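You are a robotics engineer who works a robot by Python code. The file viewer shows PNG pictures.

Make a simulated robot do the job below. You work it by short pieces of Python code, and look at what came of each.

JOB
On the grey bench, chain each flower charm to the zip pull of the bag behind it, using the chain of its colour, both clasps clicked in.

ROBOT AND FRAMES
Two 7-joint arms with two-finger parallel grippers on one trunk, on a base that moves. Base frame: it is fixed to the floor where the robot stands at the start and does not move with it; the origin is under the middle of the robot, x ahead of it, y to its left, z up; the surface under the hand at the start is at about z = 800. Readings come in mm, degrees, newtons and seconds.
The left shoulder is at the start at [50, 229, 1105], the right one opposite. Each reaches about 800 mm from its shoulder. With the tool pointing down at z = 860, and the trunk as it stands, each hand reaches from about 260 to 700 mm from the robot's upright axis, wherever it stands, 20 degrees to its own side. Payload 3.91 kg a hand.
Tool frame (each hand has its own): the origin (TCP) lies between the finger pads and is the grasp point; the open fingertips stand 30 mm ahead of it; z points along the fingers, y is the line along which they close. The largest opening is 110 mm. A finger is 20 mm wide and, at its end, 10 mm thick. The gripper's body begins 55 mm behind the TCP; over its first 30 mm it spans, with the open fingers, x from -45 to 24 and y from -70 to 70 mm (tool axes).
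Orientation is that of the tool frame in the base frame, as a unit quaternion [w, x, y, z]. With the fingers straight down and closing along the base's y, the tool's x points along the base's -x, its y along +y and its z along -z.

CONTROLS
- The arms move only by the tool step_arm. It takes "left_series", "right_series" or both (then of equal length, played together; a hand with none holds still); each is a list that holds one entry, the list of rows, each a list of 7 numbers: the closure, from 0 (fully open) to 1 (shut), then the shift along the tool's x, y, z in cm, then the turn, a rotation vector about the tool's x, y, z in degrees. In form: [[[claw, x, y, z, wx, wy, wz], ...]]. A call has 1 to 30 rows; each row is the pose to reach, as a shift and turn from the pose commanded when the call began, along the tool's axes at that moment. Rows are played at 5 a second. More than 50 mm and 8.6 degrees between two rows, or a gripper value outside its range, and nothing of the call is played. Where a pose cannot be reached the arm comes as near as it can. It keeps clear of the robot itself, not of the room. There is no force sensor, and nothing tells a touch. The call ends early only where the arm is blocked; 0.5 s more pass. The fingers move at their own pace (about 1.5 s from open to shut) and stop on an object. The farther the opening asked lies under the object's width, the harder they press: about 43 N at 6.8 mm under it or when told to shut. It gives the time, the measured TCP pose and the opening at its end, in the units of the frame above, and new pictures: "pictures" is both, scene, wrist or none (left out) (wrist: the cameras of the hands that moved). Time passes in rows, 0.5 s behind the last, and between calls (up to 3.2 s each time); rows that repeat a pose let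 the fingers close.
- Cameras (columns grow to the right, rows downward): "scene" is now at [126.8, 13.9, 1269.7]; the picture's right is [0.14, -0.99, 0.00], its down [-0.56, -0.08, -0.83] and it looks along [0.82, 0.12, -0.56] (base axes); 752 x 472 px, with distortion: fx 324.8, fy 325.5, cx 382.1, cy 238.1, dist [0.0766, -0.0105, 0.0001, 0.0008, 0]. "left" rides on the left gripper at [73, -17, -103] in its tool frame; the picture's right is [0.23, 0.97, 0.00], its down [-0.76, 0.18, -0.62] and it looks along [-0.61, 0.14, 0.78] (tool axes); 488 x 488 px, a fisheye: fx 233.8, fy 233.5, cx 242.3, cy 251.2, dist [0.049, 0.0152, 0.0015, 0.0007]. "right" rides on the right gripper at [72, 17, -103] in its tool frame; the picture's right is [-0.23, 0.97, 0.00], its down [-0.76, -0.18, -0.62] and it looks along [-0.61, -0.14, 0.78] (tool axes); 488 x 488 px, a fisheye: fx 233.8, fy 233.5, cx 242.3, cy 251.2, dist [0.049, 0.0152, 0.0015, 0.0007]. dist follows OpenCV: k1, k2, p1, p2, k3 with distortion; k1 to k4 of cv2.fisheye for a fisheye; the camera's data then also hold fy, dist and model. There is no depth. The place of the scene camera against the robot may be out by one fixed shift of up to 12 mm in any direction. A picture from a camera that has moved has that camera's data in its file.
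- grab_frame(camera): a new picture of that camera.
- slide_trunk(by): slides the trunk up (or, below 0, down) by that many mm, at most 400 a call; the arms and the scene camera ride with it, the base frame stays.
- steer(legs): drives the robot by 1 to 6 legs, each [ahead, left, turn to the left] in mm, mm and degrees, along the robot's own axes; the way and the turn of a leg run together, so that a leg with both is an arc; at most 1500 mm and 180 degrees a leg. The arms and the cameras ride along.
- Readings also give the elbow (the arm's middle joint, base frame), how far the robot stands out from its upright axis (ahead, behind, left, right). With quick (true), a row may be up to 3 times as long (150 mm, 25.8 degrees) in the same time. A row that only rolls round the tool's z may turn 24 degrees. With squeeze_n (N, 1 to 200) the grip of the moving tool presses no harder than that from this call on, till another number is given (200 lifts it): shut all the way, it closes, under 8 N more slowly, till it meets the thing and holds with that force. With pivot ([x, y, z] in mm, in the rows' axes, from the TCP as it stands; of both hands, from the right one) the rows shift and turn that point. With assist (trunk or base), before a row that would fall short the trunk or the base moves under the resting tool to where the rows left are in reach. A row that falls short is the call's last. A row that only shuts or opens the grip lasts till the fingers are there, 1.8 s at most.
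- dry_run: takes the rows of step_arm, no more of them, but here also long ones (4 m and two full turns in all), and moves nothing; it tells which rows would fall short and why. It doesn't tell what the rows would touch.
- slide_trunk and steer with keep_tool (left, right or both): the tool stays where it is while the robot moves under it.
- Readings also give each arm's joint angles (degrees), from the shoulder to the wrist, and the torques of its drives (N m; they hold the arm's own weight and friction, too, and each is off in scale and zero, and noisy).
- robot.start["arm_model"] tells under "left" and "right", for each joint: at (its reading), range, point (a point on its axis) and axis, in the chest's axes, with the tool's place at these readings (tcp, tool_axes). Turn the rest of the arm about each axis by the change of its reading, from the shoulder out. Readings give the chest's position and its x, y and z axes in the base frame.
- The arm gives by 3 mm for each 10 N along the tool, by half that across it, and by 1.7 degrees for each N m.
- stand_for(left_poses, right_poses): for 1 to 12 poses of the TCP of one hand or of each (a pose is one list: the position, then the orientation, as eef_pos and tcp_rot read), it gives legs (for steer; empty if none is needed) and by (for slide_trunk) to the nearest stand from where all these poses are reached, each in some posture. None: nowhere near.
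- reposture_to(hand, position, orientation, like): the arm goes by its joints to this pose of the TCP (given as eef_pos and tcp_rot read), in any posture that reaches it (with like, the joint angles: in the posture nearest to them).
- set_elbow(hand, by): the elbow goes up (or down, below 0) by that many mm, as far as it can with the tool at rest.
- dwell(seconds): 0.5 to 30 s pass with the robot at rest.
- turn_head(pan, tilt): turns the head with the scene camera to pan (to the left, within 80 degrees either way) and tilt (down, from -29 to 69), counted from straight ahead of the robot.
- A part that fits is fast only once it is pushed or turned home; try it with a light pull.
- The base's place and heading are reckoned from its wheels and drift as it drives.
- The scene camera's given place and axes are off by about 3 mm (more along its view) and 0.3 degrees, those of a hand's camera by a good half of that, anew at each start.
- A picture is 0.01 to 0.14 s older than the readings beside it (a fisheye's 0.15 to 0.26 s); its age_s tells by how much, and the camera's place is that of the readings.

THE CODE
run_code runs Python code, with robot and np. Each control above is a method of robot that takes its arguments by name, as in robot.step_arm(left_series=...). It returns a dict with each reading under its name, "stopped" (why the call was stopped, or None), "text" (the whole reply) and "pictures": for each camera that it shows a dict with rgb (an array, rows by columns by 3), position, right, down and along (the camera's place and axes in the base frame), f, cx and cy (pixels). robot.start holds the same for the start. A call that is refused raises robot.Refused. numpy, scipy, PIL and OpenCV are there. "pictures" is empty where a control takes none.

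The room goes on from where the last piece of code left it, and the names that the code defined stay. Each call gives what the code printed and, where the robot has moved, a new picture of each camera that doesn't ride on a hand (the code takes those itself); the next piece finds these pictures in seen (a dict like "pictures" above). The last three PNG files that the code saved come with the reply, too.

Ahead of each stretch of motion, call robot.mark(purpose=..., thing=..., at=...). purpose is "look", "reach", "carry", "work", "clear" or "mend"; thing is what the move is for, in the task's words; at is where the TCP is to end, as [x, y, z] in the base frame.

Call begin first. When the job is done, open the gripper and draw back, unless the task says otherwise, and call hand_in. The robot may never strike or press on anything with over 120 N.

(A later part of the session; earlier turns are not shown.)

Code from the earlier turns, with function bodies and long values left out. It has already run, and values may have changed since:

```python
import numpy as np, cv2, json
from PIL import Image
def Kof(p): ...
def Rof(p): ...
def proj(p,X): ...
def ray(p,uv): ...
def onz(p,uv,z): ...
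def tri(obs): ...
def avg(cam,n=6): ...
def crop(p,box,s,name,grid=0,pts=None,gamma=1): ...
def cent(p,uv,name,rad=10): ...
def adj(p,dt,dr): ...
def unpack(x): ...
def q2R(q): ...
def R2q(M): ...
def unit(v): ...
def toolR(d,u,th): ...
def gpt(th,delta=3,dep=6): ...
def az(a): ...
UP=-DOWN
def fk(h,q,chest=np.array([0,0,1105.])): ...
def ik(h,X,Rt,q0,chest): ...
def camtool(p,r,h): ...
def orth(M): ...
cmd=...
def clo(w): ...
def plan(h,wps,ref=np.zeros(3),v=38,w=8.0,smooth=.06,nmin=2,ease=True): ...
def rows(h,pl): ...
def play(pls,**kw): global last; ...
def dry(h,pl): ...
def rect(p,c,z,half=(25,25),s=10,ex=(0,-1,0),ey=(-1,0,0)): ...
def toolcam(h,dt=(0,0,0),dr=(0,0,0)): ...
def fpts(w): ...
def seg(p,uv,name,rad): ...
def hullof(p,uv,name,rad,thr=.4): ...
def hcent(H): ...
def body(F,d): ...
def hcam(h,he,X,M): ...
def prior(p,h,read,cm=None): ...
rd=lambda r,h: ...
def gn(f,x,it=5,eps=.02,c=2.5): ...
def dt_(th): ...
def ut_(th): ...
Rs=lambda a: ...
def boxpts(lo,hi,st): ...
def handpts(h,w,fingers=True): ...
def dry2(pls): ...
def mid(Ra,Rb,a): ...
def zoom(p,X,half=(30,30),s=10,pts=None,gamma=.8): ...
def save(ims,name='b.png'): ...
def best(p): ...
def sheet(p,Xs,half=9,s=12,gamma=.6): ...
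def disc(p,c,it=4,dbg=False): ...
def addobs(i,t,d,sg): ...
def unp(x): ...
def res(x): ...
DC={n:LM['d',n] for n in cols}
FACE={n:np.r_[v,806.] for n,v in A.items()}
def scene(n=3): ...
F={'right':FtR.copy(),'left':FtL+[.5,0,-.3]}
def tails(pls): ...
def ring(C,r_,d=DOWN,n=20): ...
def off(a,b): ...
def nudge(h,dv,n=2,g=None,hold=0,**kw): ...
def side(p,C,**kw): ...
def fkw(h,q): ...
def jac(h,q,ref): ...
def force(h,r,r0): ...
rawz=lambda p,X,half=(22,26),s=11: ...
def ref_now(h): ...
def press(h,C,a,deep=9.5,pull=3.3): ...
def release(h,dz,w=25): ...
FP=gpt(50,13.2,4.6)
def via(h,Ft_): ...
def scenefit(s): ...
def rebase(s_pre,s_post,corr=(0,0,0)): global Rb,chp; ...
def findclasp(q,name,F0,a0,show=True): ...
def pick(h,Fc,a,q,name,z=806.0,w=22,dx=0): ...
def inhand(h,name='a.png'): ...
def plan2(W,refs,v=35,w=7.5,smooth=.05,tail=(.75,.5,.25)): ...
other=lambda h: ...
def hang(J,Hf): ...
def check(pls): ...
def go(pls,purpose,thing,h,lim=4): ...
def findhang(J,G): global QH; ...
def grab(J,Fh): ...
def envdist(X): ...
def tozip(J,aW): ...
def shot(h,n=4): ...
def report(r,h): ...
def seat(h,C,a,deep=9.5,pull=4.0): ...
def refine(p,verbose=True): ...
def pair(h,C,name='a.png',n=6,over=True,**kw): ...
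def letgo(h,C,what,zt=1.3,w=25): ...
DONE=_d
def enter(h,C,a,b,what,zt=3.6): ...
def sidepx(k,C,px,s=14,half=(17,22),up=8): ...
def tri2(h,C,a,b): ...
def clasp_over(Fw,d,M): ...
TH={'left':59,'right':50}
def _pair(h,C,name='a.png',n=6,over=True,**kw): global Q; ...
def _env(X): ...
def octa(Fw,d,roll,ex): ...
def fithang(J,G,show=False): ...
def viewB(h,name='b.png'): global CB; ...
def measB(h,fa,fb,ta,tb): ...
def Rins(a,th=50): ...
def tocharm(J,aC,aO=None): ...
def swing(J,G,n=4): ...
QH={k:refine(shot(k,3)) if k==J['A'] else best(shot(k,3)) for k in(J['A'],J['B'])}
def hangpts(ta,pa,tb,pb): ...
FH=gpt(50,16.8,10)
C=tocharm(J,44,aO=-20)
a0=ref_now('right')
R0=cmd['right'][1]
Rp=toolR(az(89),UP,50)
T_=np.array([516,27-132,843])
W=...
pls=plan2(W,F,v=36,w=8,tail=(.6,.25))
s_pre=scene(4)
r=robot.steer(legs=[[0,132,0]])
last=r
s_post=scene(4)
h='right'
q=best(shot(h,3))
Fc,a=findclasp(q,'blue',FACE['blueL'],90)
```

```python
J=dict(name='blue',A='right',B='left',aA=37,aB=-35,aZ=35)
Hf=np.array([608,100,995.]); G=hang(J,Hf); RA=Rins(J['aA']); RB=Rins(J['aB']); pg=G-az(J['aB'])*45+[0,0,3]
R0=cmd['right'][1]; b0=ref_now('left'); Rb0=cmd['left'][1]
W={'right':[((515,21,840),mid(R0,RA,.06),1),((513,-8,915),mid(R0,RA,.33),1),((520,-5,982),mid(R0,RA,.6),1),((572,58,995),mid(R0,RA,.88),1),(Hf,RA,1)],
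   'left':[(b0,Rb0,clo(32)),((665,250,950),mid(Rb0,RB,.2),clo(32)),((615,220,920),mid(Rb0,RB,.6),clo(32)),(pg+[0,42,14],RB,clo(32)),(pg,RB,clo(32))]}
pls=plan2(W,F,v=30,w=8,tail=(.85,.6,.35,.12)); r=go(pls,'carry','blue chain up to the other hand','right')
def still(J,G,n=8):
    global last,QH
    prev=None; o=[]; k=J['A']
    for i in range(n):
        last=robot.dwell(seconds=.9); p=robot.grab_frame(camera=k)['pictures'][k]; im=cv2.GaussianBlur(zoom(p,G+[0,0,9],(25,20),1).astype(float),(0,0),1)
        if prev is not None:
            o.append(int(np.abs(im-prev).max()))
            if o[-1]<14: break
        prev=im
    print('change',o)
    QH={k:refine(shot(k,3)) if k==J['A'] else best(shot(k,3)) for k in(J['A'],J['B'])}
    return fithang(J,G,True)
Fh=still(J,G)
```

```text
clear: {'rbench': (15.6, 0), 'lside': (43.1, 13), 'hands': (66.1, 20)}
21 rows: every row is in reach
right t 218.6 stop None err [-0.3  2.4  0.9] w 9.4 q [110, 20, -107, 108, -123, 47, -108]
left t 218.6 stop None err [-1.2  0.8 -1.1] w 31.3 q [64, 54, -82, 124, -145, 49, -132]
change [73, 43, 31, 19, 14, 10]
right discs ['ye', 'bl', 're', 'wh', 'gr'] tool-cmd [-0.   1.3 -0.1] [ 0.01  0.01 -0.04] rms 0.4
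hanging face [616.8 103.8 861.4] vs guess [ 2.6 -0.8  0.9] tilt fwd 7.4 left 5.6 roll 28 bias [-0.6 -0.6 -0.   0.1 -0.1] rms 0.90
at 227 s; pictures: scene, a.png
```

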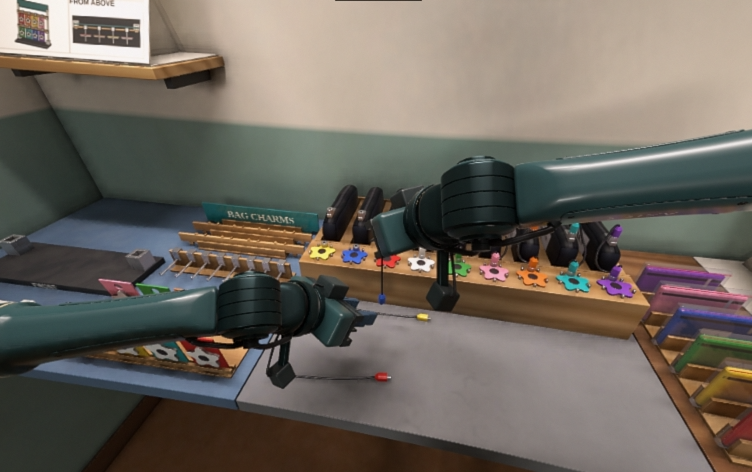

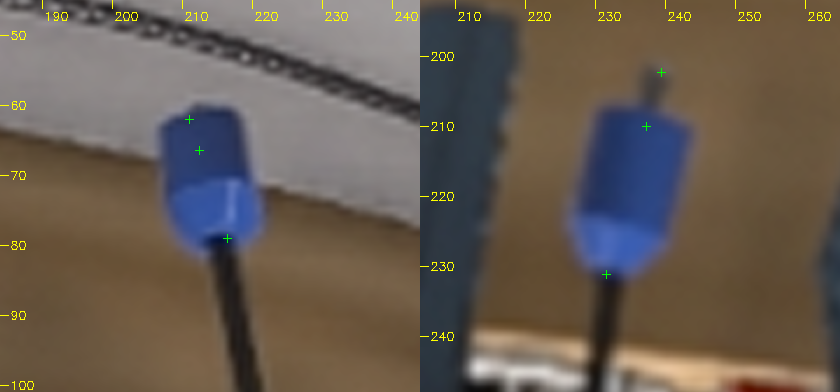

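```python
Fm=hangpts((215,79.5),(212.5,61),(231.8,231),(238.6,201)); _=grab(J,(Fm+Fh)/2)
```

```text
face [615.5 103.9 860.9] vs guess [ 1.3 -0.7  0.4] tilt fwd,left [0.  2.6]
clear: {'lblock': (30.3, 4), 'hands': (30.3, 4)}
6 rows: every row is in reach
left t 228.9 stop None err [ 1.2  1.  -0.2] w 9.3 q [68, 46, -83, 114, -142, 48, -134]
at 229 s; pictures: scene, a.png
```

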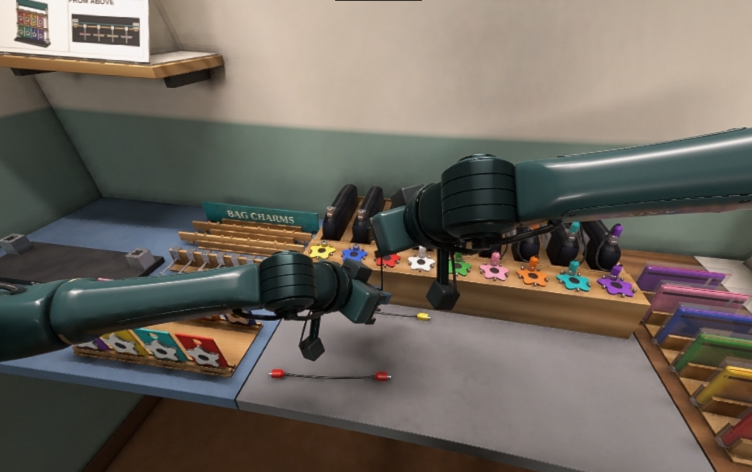

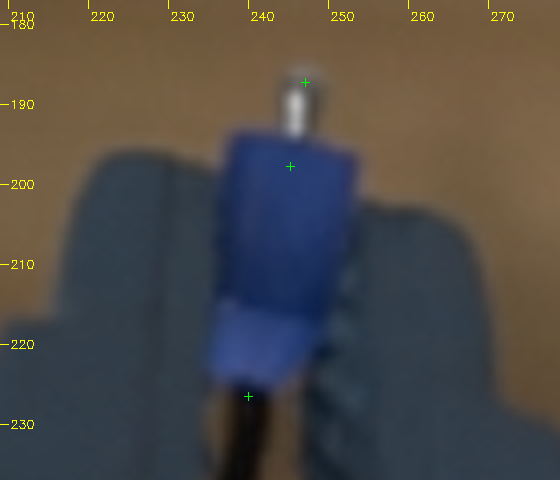

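```python
BIAS={'right':np.array([-.6,.3,0.]),'left':np.array([0,-.6,0])}
Z=tozip(J,-20); print(np.round(Q['ex'],2)[:,:2].tolist()); viewB('left')
```

```text
tail gap [127, 118, 112, 107, 103, 103, 105, 106, 106, 107, 108, 110, 111]
clear: {'rbags': (8.4, 12), 'lblock': (34.5, 0), 'hands': (32.1, 0)}
13 rows: every row is in reach
right t 231.9 stop None err [-1.4  2.2 -1.3] w 9.4 q [96, -6, -106, 50, -100, 36, -147]
left t 231.9 stop None err [ 1.8 -0.2 -0.2] w 9.3 q [82, 55, -77, 96, -114, 51, -154]
face - socket by pose [-0.9  0.  10.5] tool-cmd [-1.   0.2 -1.3] discs 2 5
[[0.47, -0.88], [-0.56, -0.83]]
at 232 s; pictures: scene, a.png, b.png
```

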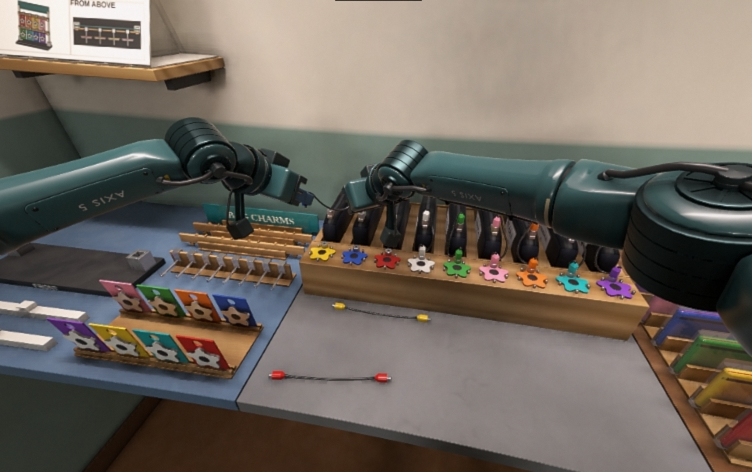

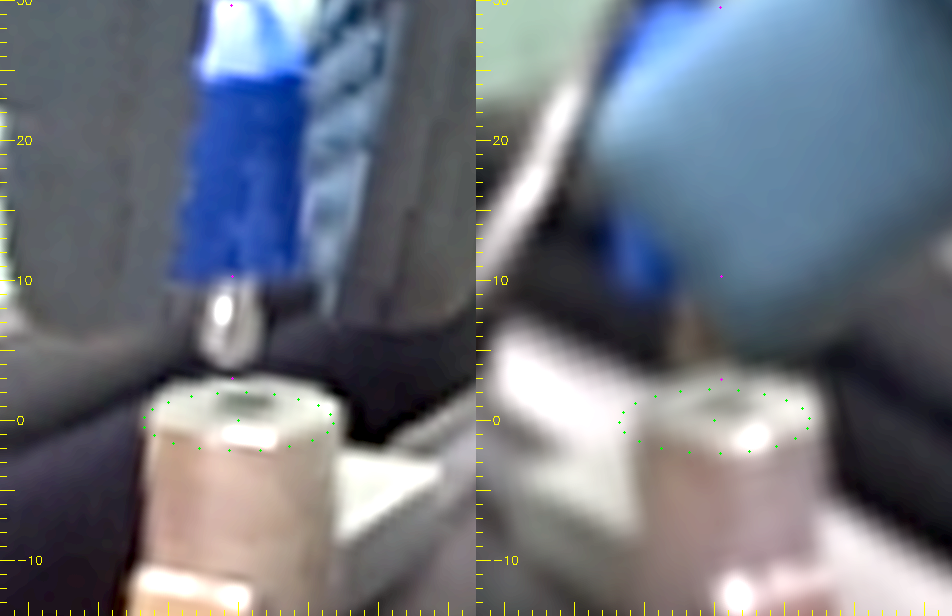

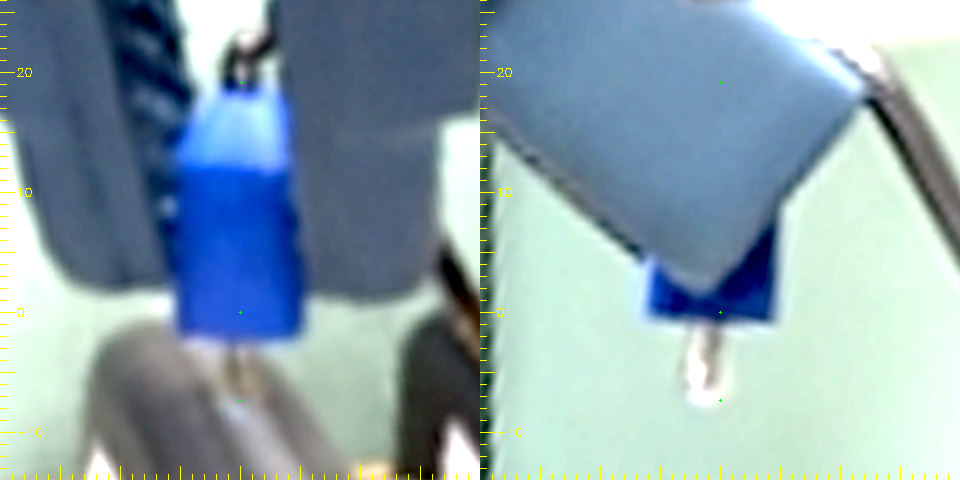

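```python
f=measB('left',(240,327),(710,320),(238,165),(717,160)); F['left']=np.array([f[0],0,f[2]]); TH['left']=52
enter('right',Z,-1.07,-2.3,'zip pull')
```

```text
face in tool [10.5 -0.1 33. ] [array([-0.1,  0.3]), array([ 0. , -0.2])] was [ 9.3  0.  33.1] theta 52.7 side -1.3 [array([-0.1,  0.3]), array([ 0. , -0.3])]
e [1.3 1.9 0. ] corr [-1.5 -2.  -0. ] dz -8.2
right t 233.7 stop None err [0.2 2.2 2.7] w 9.4 q [96, -5, -107, 51, -102, 35, -145]
force [ 0.1 -1.6  4.8]
face - socket by pose [-1.6 -0.7  5. ] tool-cmd [-0.3  1.3  1.3] discs 3 5
at 234 s; pictures: scene, a.png
```

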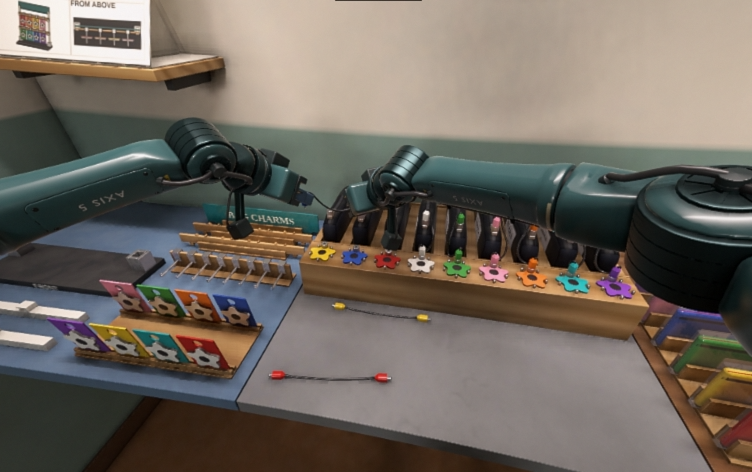

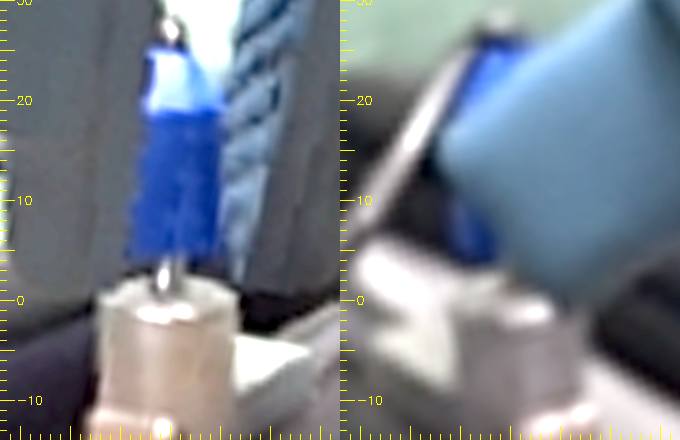

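```python
seat('right',Z,J['aZ'],deep=10,pull=6.5)
```

```text
right t 236.6 stop None err [-0.6  1.1 -1.3] w 9.4 q [96, -5, -106, 51, -101, 35, -146]
force [ 4.7  3.  -4.5]
face - socket by pose [-1.9 -1.9  4.6] tool-cmd [-0.5  0.2 -1.8] discs 3 5
at 237 s; pictures: scene, a.png
```

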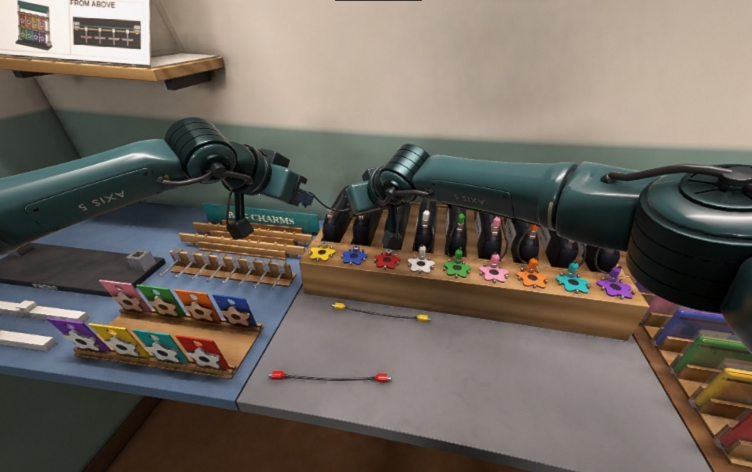

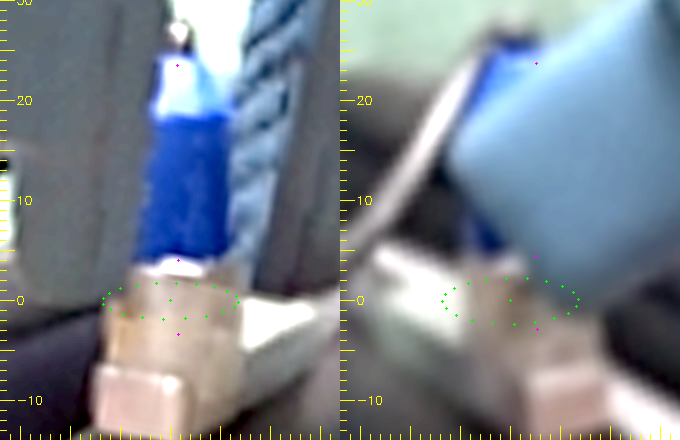

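```python
letgo('right',Z,'zip pull',1.8); C=tocharm(J,-28)
```

```text
right t 237.5 stop None err [0.5 1.4 0.7] w 24.5 q [95, -5, -106, 51, -102, 35, -146]
clear: {'rbags': (10.4, 0), 'rdone': (28.1, 9), 'lblock': (17.8, 9), 'lbags': (13.4, 9), 'hands': (51.6, 2)}
10 rows: every row is in reach
right t 240.5 stop None err [0.5 0.6 0.4] w 29.4 q [103, 17, -112, 88, -119, 36, -122]
left t 240.5 stop None err [0.6 0.4 0.3] w 9.3 q [74, 45, -80, 95, -125, 43, -149]
face - socket by pose [ 1.  -0.3 12.3] tool-cmd [ 0.9 -0.7  0.6] discs 5 5
ex [[-0.37, -0.93], [0.74, -0.67]]
at 240 s; pictures: scene, a.png
```

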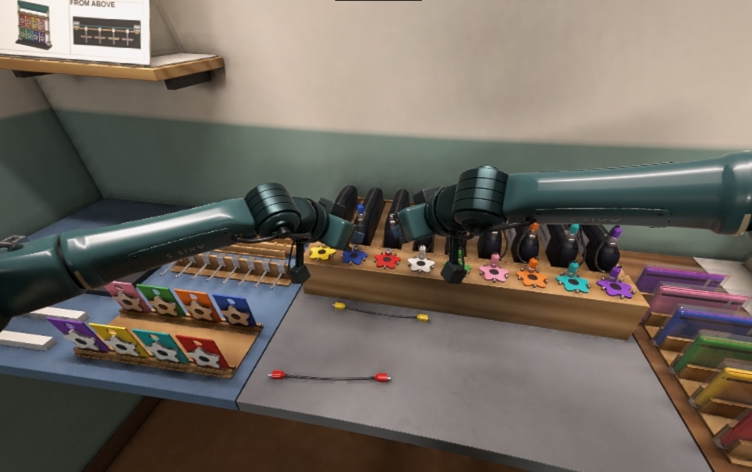

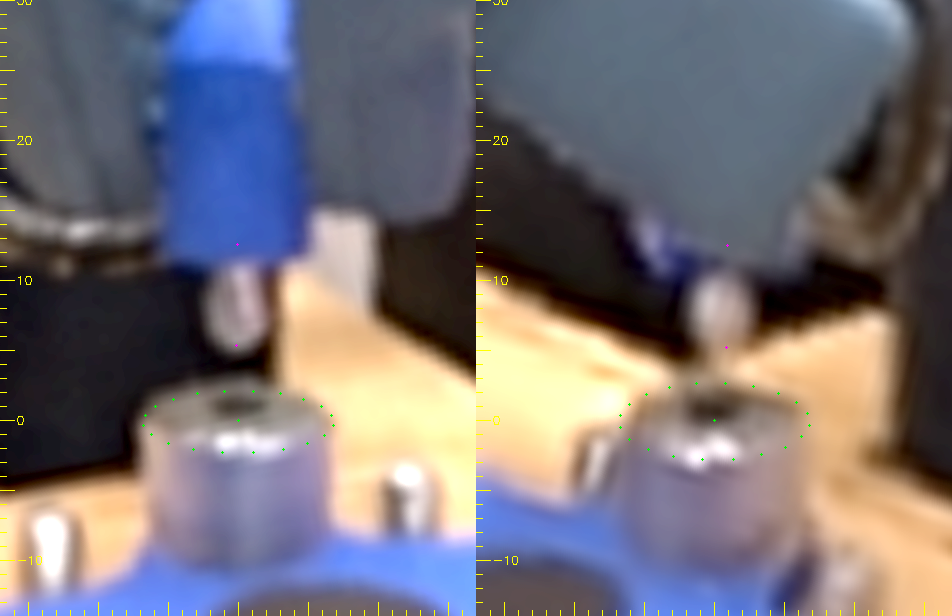

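```python
enter('left',C,-.1,.7,'flower charm')
```

```text
e [ 0.8 -0.2  0. ] corr [-0.3  0.1 -0. ] dz -8.2
left t 241.5 stop None err [ 0.9 -1.1  3.3] w 9.3 q [73, 45, -80, 95, -126, 42, -148]
force [-0.6  1.2  4.6]
face - socket by pose [ 0.4 -0.3  6.7] tool-cmd [ 0.6 -0.8  3.1] discs 4 5
at 242 s; pictures: scene, a.png
```

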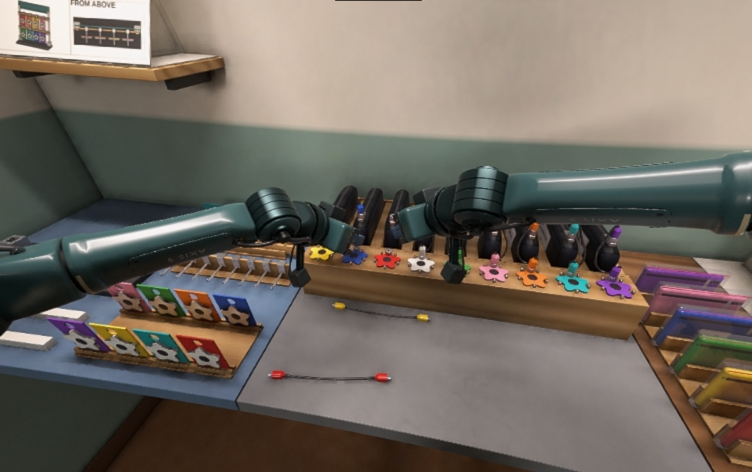

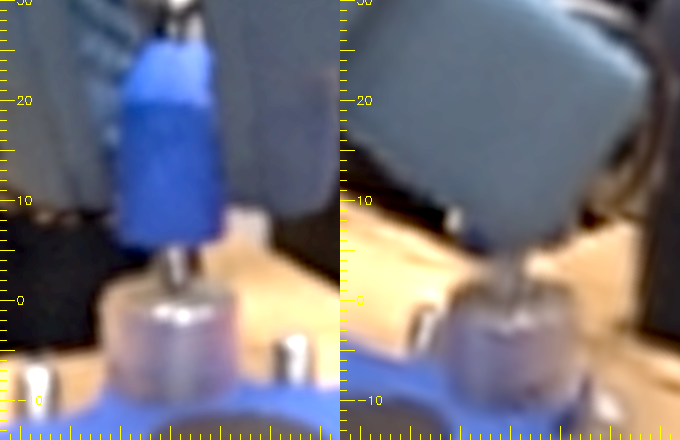

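```python
SKIP={'blue'}; seat('left',C,J['aC'],deep=10,pull=5.5)
```

```text
left t 243.8 stop None err [-0.4  2.6  0. ] w 9.3 q [73, 46, -80, 95, -126, 42, -149]
force [-1.1  0.6  0.9]
face - socket by pose [-0.6  1.4  4.4] tool-cmd [-0.2  0.8 -1.1] discs 3 4
at 244 s; pictures: scene, a.png
```

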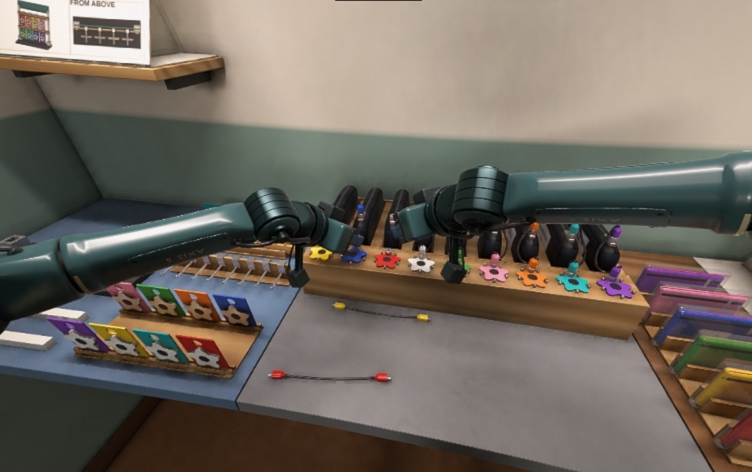

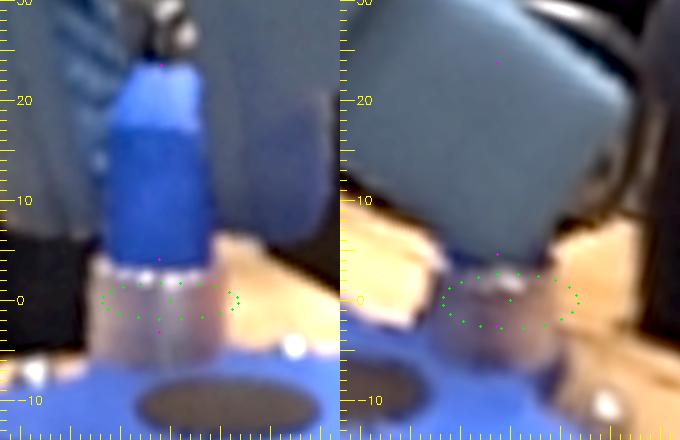

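```python
def letgo(h,C,what,zt=1.3,w=25,dxy=(0,0)):
    robot.mark(purpose='clear',thing=J['name']+' clasp in the '+what,at=(cmd[h][0]-cmd[h][1][:,2]*30).tolist())
    p,M,g=cmd[h]; p=p+[dxy[0],dxy[1],zt-(ref_now(h)-C)[2]]; play({h:[(p,M,1.0),(p,M,1.0),(p,M,clo(w))]})
letgo('left',C,'flower charm',1.2,25,(0,-.8)); TH['left']=50
F['left']=FP.copy(); F['right']=FH.copy()
a0=ref_now('left'); R0=cmd['left'][1]; Rp=toolR(az(-88),UP,50); T_=np.array([511,82,842]); b0=ref_now('right'); Rb0=cmd['right'][1]
W={'left':[(a0-R0[:,2]*38,R0,clo(28)),((615,170,945),mid(R0,Rp,.35),clo(30)),(T_+[14,18,50],mid(R0,Rp,.85),clo(30)),(T_,Rp,clo(30))]}
pls=plan2(W,F,v=36,w=8,tail=(.6,.25))
r=go(pls,'reach','red chain, first clasp','left'); DONE.add('blue'); SKIP=set()
h='left'; q=best(shot(h,3)); print('tool-cmd',(q['tool'][0]-cmd[h][0]).round(1))
Fc,a=findclasp(q,'red',FACE['redR'],-90)
```

```text
left t 244.7 stop None err [-0.6  1.9  0.5] w 24.7 q [73, 45, -80, 95, -127, 42, -148]
clear: {'lbench': (37.4, 19), 'lblock': (17.9, 0), 'lbags': (25.0, 0), 'hands': (43.5, 17)}
20 rows: every row is in reach
left t 249.5 stop None err [ 1.3  1.8 -1.9] w 29.4 q [57, 48, -69, 110, -90, 60, -36]
tool-cmd [ 1.1  1.  -2. ]
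red face [511.2  78.8 805.5] az -83.0 bias -0.27 rms 0.54 vs map [ 0.2 -2.6 -0.5]
at 250 s; pictures: scene, a.png
```

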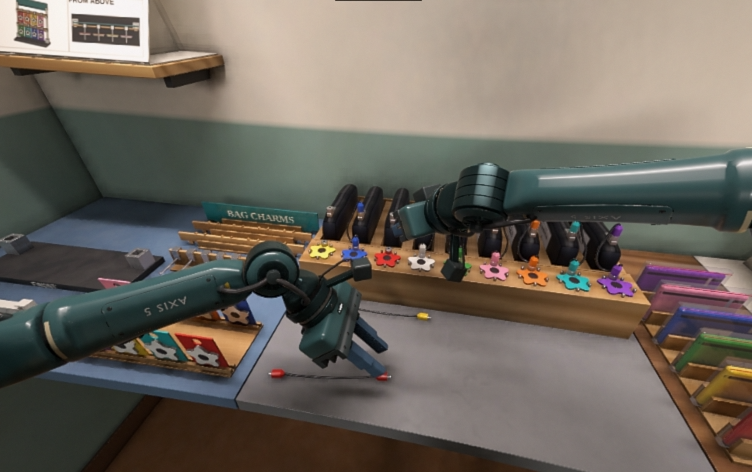

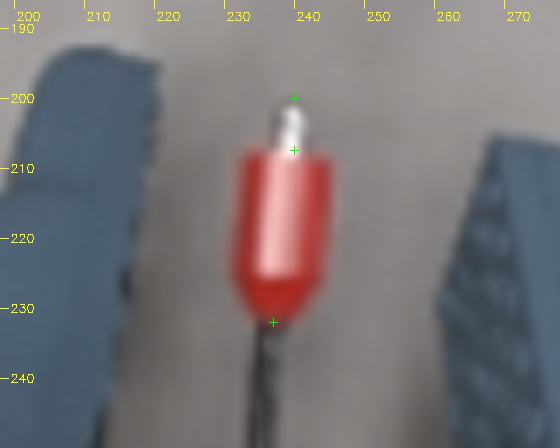

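```python
print(last['left_elbow']); _=pick('left',Fc,-83.5,q,'red',z=806.8)
```

```text
[330.4, 474.1, 1002.0]
clear: {'lbench': (2.2, 4), 'hands': (49.0, 0)}
left t 251.2 stop None err [-1.2  0.9 -0.2] w 9.6 q [53, 47, -71, 110, -97, 54, -31]
at 251 s; pictures: scene, a.png
```

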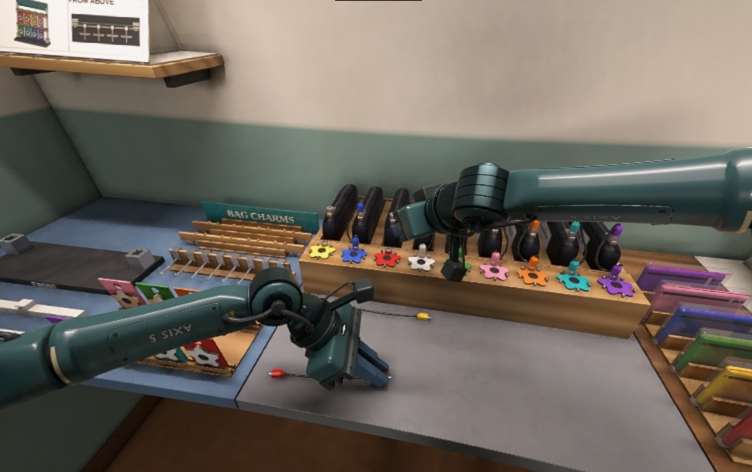

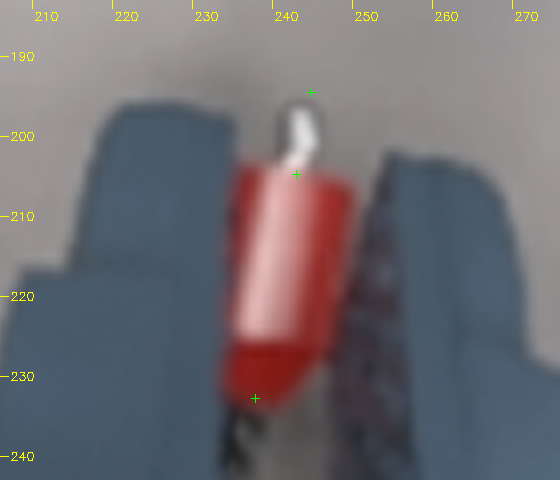

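```python
J=dict(name='red',A='left',B='right',aA=-32,aB=42,aZ=-29)
Hf=np.array([608,105,995.]); G=hang(J,Hf); RA=Rins(J['aA']); RB=Rins(J['aB']); pg=G-az(J['aB'])*45+[0,0,3]
R0=cmd['left'][1]; b0=ref_now('right'); Rb0=cmd['right'][1]
W={'left':[((510,86,840),mid(R0,RA,.06),1),((504,125,915),mid(R0,RA,.33),1),((515,138,982),mid(R0,RA,.6),1),((570,122,995),mid(R0,RA,.88),1),(Hf,RA,1)],
   'right':[(b0+[-6,-14,0],Rb0,clo(32)),((665,20,950),mid(Rb0,RB,.2),clo(32)),((615,5,920),mid(Rb0,RB,.6),clo(32)),(pg+[0,-40,14],RB,clo(32)),(pg,RB,clo(32))]}
pls=plan2(W,F,v=28,w=7.5,tail=(.85,.6,.35,.12)); r=go(pls,'carry','red chain up to the other hand','left')
Fh=still(J,G)
```

```text
clear: {'rbags': (38.9, 0), 'rdone': (27.9, 0), 'lbench': (15.5, 0), 'hands': (60.1, 0)}
22 rows: every row is in reach
left t 256.2 stop None err [-1.1  1.  -2.6] w 9.5 q [82, 48, -76, 122, -126, 63, -133]
right t 256.2 stop None err [-1.1  0.8  1.5] w 31.6 q [90, 26, -110, 112, -148, 44, -106]
change [61, 5]
left discs ['ye', 'bl', 're', 'wh', 'gr', 'pi'] tool-cmd [-0.1  0.2 -2.2] [-0.03  0.    0.01] rms 0.3
hanging face [612.9 102.1 858.6] vs guess [-1.6  1.2 -1.9] tilt fwd 3.6 left -8.9 roll -45 bias [-0.9 -0.8  0.7 -1.4  0.8] rms 1.49
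at 260 s; pictures: scene, a.png
```

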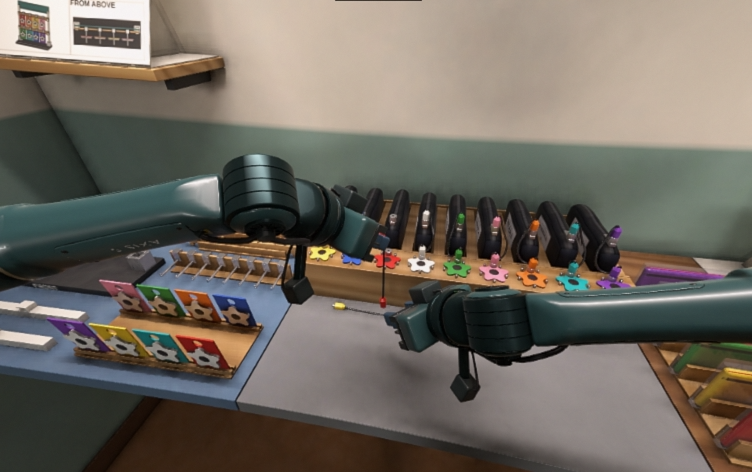

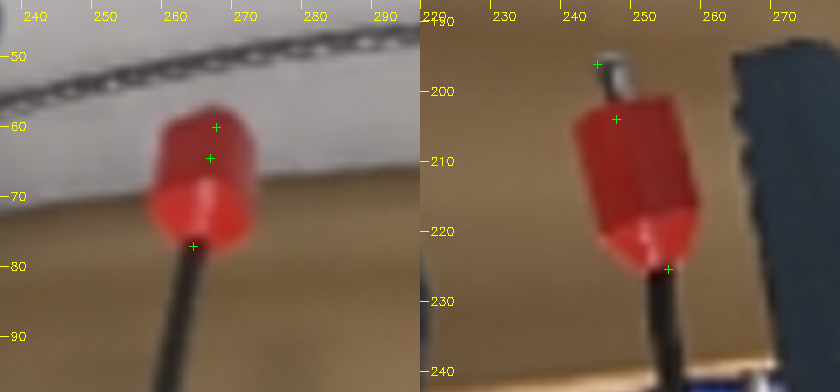

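```python
Fm=hangpts((264.7,76.8),(267.3,58.5),(254.3,225.3),(247.6,194.8)); _=grab(J,.7*Fm+.3*Fh)
```

```text
face [610.5 102.  858.4] vs guess [-4.   1.1 -2.1] tilt fwd,left [-0.8 -1.9]
clear: {'rblock': (32.6, 4), 'hands': (35.5, 5)}
6 rows: every row is in reach
right t 261.6 stop None err [-2.3  0.8 -0.2] w 9.4 q [89, 19, -110, 102, -145, 41, -108]
at 262 s; pictures: scene, a.png
```

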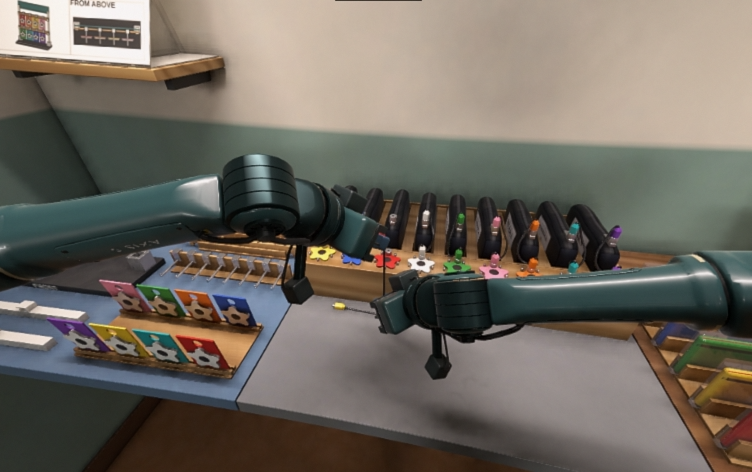

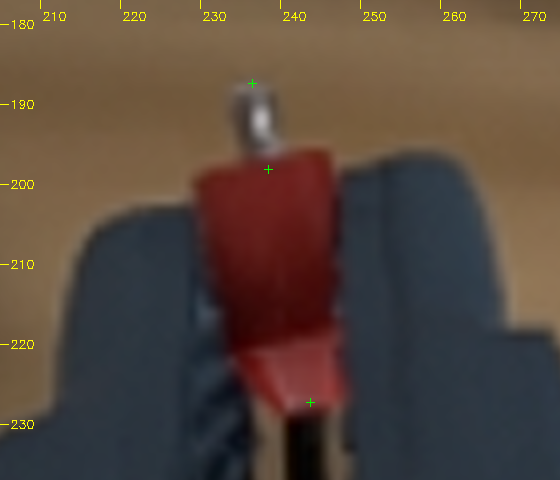

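```python
Z=tozip(J,38); print(np.round(Q['ex'],2)[:,:2].tolist()); viewB('right')
```

```text
tail gap [129, 119, 112, 106, 103, 104, 106, 106, 107, 109, 110, 111]
clear: {'rblock': (34.3, 1), 'rdone': (38.3, 11), 'lbags': (11.0, 11), 'ldone': (29.0, 11), 'hands': (37.4, 0)}
12 rows: every row is in reach
left t 264.9 stop None err [-1.3 -0.4 -1.8] w 9.5 q [81, 31, -78, 82, -120, 49, -154]
right t 264.9 stop None err [ 0.8  1.6 -0.9] w 9.4 q [109, 26, -115, 87, -98, 30, -146]
face - socket by pose [-1.5  0.1  9.5] tool-cmd [-1.5  0.  -2.3] discs 6 5
[[-0.39, -0.92], [0.7, -0.71]]
at 265 s; pictures: scene, a.png, b.png
```

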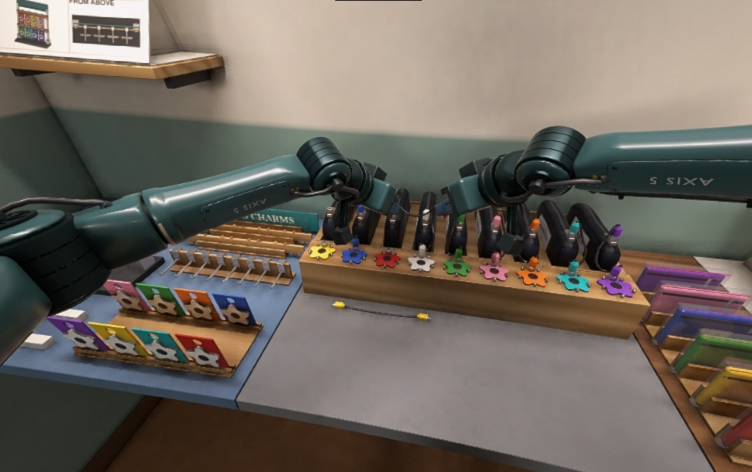

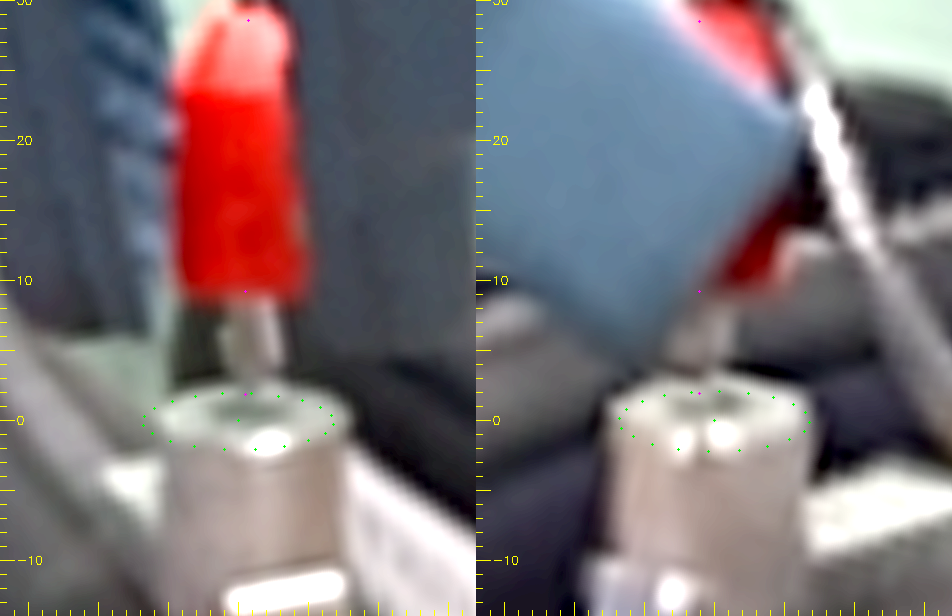

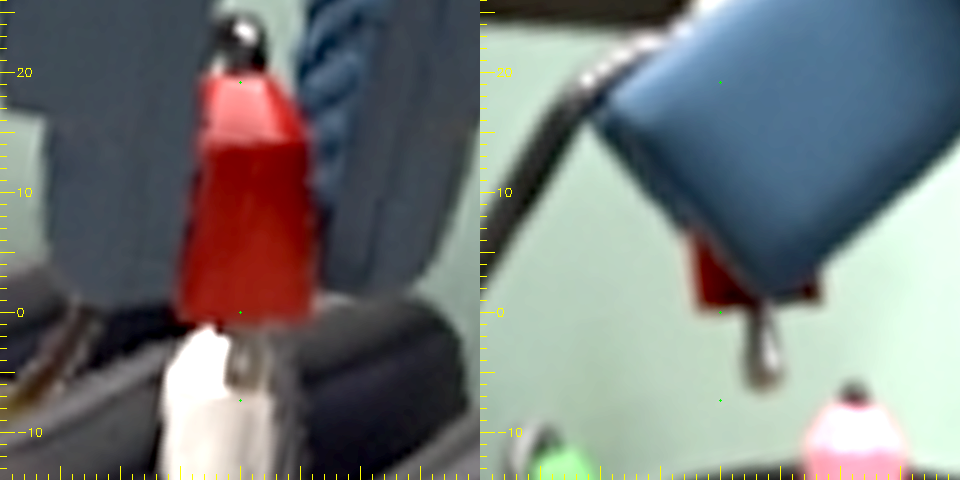

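```python
f=measB('right',(247,308),(760,305),(250,143),(750,140)); F['right']=np.array([f[0],0,f[2]]); TH['right']=53.3
print('face beyond the finger corner by',(F['right']-[10,0,30])@dt_(53.3))
enter('left',Z,.1,-.3,'zip pull')
```

```text
face in tool [10.8 -0.2 30. ] [array([-0.1, -0.5]), array([0. , 0.5])] was [ 9.3  0.  33.1] theta 52.9 side 1.6 [array([-0. , -0.1]), array([0. , 0.1])]
face beyond the finger corner by 0.6363588074767768
e [-0.4  0.1  0. ] corr [-0.4  0.3 -0. ] dz -8.2
left t 265.9 stop None err [-0.2 -0.5  3.5] w 9.5 q [80, 31, -78, 81, -120, 48, -153]
force [-0.5  0.7  4.2]
face - socket by pose [-0.9 -1.3  5.8] tool-cmd [-0.6 -1.5  2.1] discs 6 5
at 266 s; pictures: scene, a.png
```

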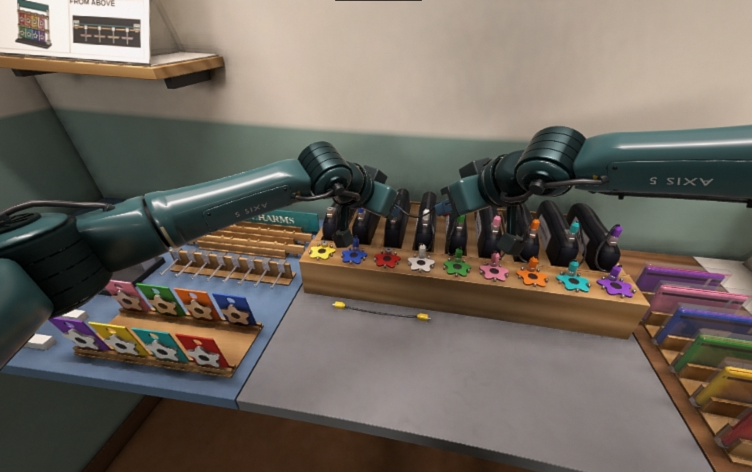

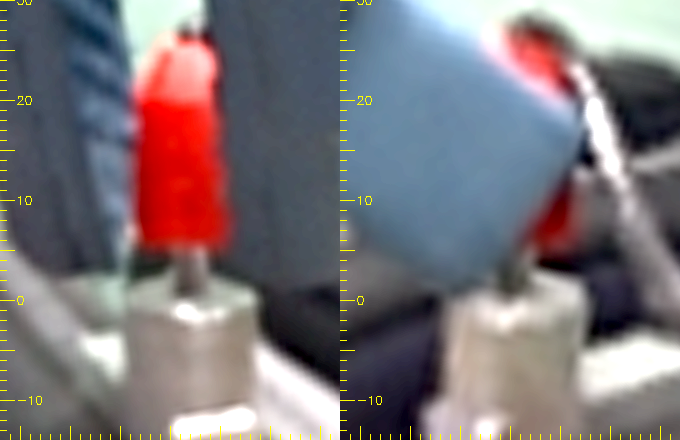

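```python
seat('left',Z,J['aZ'],deep=10,pull=6.0)
```

```text
left t 268.3 stop None err [-1.   0.3 -0.1] w 9.5 q [80, 31, -78, 81, -120, 49, -154]
force [ 1.3 -1.  -2.5]
face - socket by pose [-0.6 -0.5  3.1] tool-cmd [-0.2 -0.7 -3. ] discs 6 5
at 268 s; pictures: scene, a.png
```

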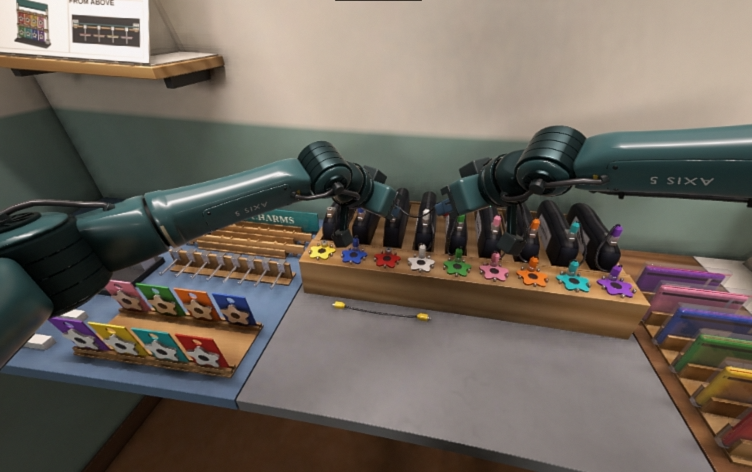

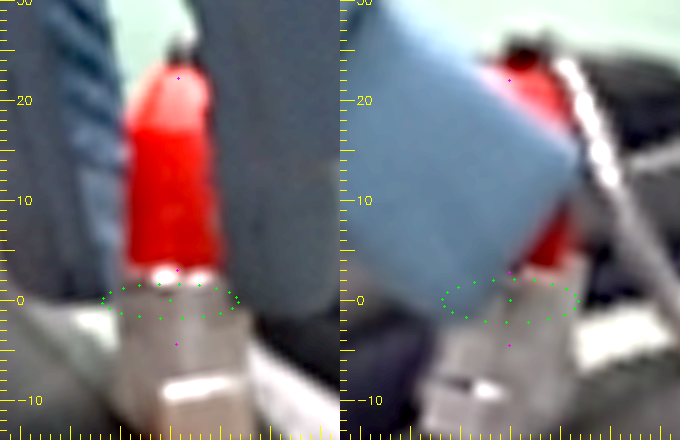

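```python
letgo('left',Z,'zip pull',2.0); C=tocharm(J,42,aO=-23)
```

```text
left t 269.2 stop None err [1.6 0.4 0.6] w 24.2 q [80, 31, -78, 80, -120, 48, -154]
clear: {'rblock': (16.2, 9), 'rbags': (9.2, 9), 'rdone': (23.8, 9), 'lbags': (13.7, 0), 'ldone': (20.3, 2), 'hands': (51.9, 5)}
10 rows: every row is in reach
left t 271.9 stop None err [ 0.9  1.2 -0.1] w 29.4 q [77, 52, -77, 103, -124, 52, -144]
right t 271.9 stop None err [ 1.4  0.  -0.5] w 9.4 q [98, 11, -115, 76, -117, 23, -130]
face - socket by pose [ 0.9 -1.5 10.8] tool-cmd [ 0.7 -1.3 -1. ] discs 3 6
ex [[0.58, -0.81], [-0.65, -0.76]]
at 272 s; pictures: scene, a.png
```

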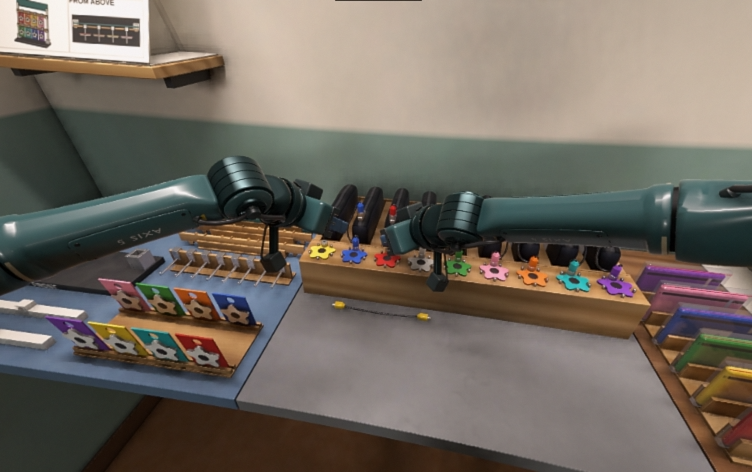

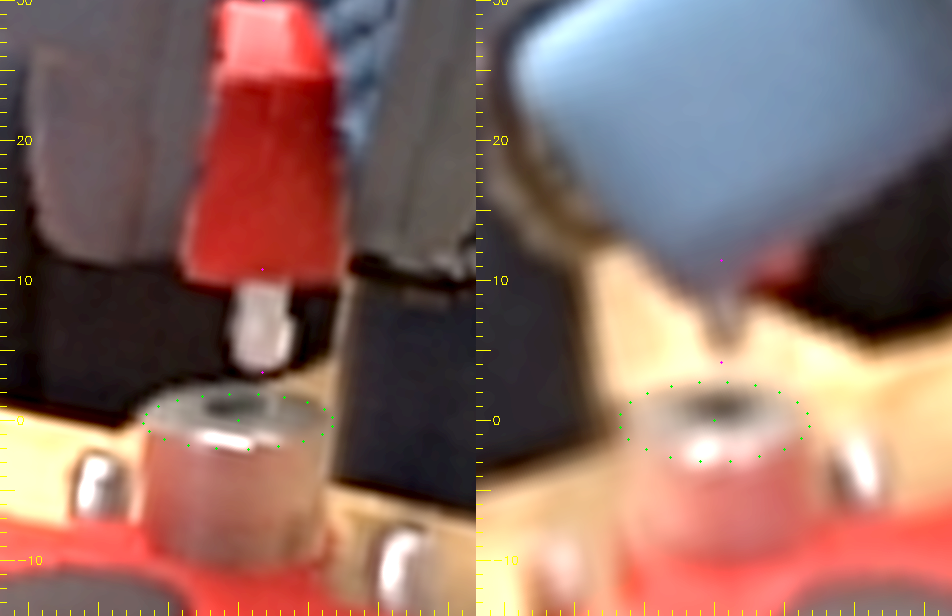

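```python
enter('right',C,1.8,.7,'flower charm')
```

```text
e [ 0.8 -1.6  0. ] corr [-0.2  0.8 -0. ] dz -8.2
right t 273.2 stop None err [-0.3 -0.3  2.8] w 9.4 q [96, 12, -114, 77, -120, 24, -128]
force [-0.  -1.7  5.3]
face - socket by pose [-1.1 -0.2  6.4] tool-cmd [-1.3 -0.9  2.8] discs 3 6
at 273 s; pictures: scene, a.png
```

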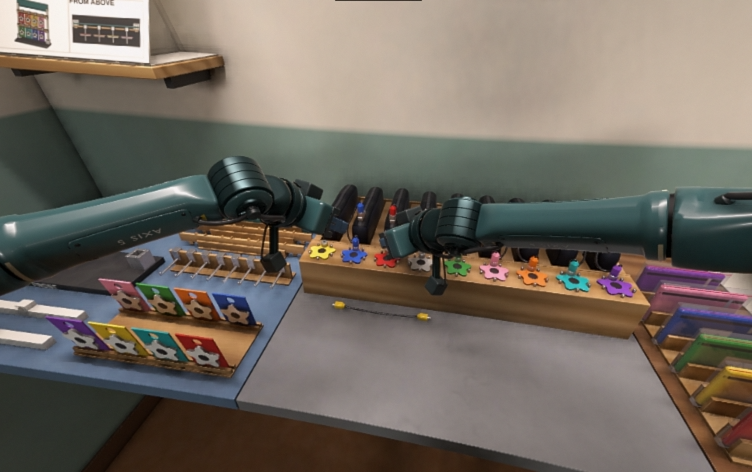

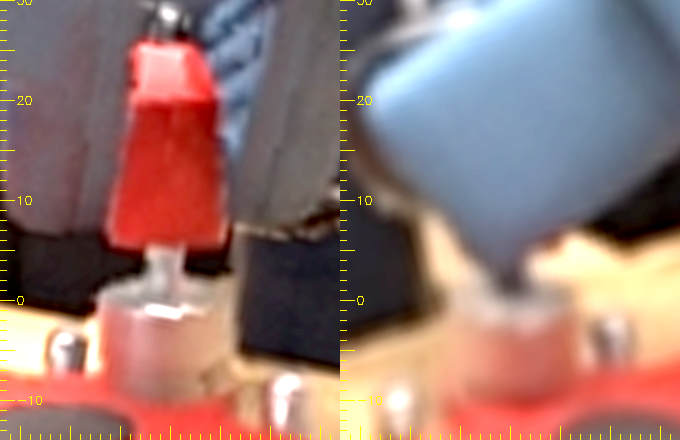

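```python
SKIP={'red'}; seat('right',C,J['aC'],deep=10,pull=5.5)
```

```text
right t 275.2 stop None err [-0.5  1.2 -1.4] w 9.4 q [97, 11, -114, 76, -120, 24, -128]
force [ 0.5  0.2 -0.5]
face - socket by pose [1.1 0.7 1.1] tool-cmd [ 1.   0.1 -4.3] discs 1 5
at 275 s; pictures: scene, a.png
```

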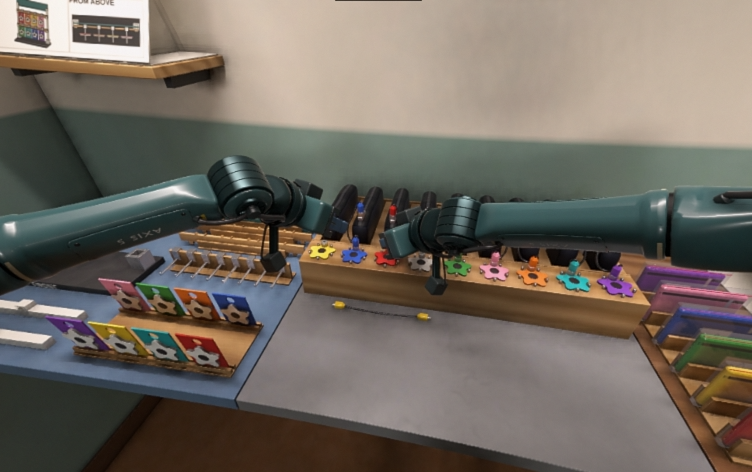

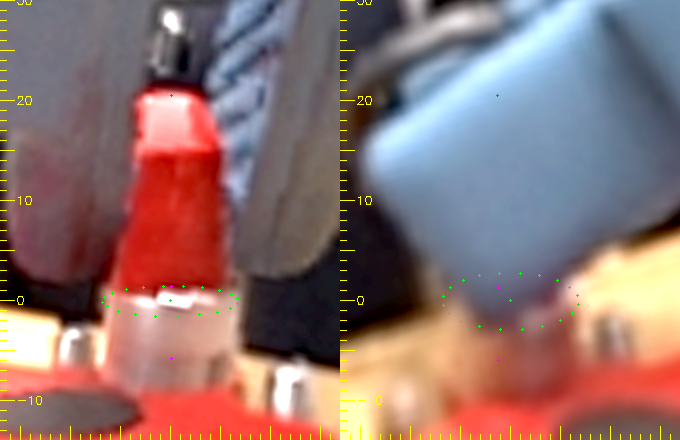

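```python
letgo('right',C,'flower charm',3.2,25); TH['right']=50
F['left']=FP.copy(); F['right']=FH.copy()
a0=ref_now('left'); R0=cmd['left'][1]; Rp=toolR(az(-88),UP,50); T_=np.array([600,22,832]); b0=ref_now('right'); Rb0=cmd['right'][1]; RWr=Rins(38); Wr=np.array([610,-95,935])
W={'left':[(a0+[-15,5,4],R0,clo(30)),((630,165,955),mid(R0,Rp,.35),clo(45)),(T_+[-8,45,70],mid(R0,Rp,.88),clo(68)),(T_,Rp,clo(78))],
   'right':[(b0-Rb0[:,2]*38,Rb0,clo(28)),((645,0,945),mid(Rb0,RWr,.6),clo(32)),(Wr,RWr,clo(32)),(Wr,RWr,clo(32))]}
pls=plan2(W,F,v=36,w=8,tail=(.6,.25))
r=go(pls,'reach','yellow chain, first clasp','left'); DONE.add('red'); SKIP=set()
h='left'; q=best(shot(h,4)); print('tool-cmd',(q['tool'][0]-cmd[h][0]).round(1))
Fc,a=findclasp(q,'yellow',FACE['yellowR'],-90,False)
o=rect(q,(640,25),801,(45,40),10); Image.fromarray(o).save('a.png')
save([crop(q,(60,100,330,300),3.3,None,10,pts=proj(q,[(662.7+.0403*(y+26),y,z) for y in range(-40,80,15) for z in(801,885.5)]))],'b.png')
```

```text
right t 276.1 stop None err [0.1 0.9 0.7] w 24.3 q [96, 11, -114, 76, -120, 24, -128]
clear: {'rblock': (17.9, 0), 'rbags': (14.4, 0), 'rdone': (10.5, 1), 'lbench': (27.4, 19), 'lblock': (10.0, 19), 'hands': (68.1, 0)}
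20 rows: every row is in reach
left t 280.9 stop None err [-1.2  0.8 -1.9] w 77.7 q [61, 28, -68, 85, -90, 63, -43]
right t 280.9 stop None err [-0.6  1.6 -0.8] w 32.7 q [109, 53, -120, 119, -125, 30, -130]
tool-cmd [-1.6  0.1 -2.2]
yellow face [639.2  20.9 805.5] az -91.8 bias -1.89 rms 2.61 vs map [-2.3  0.5 -0.5]
at 281 s; pictures: scene, a.png, b.png
```

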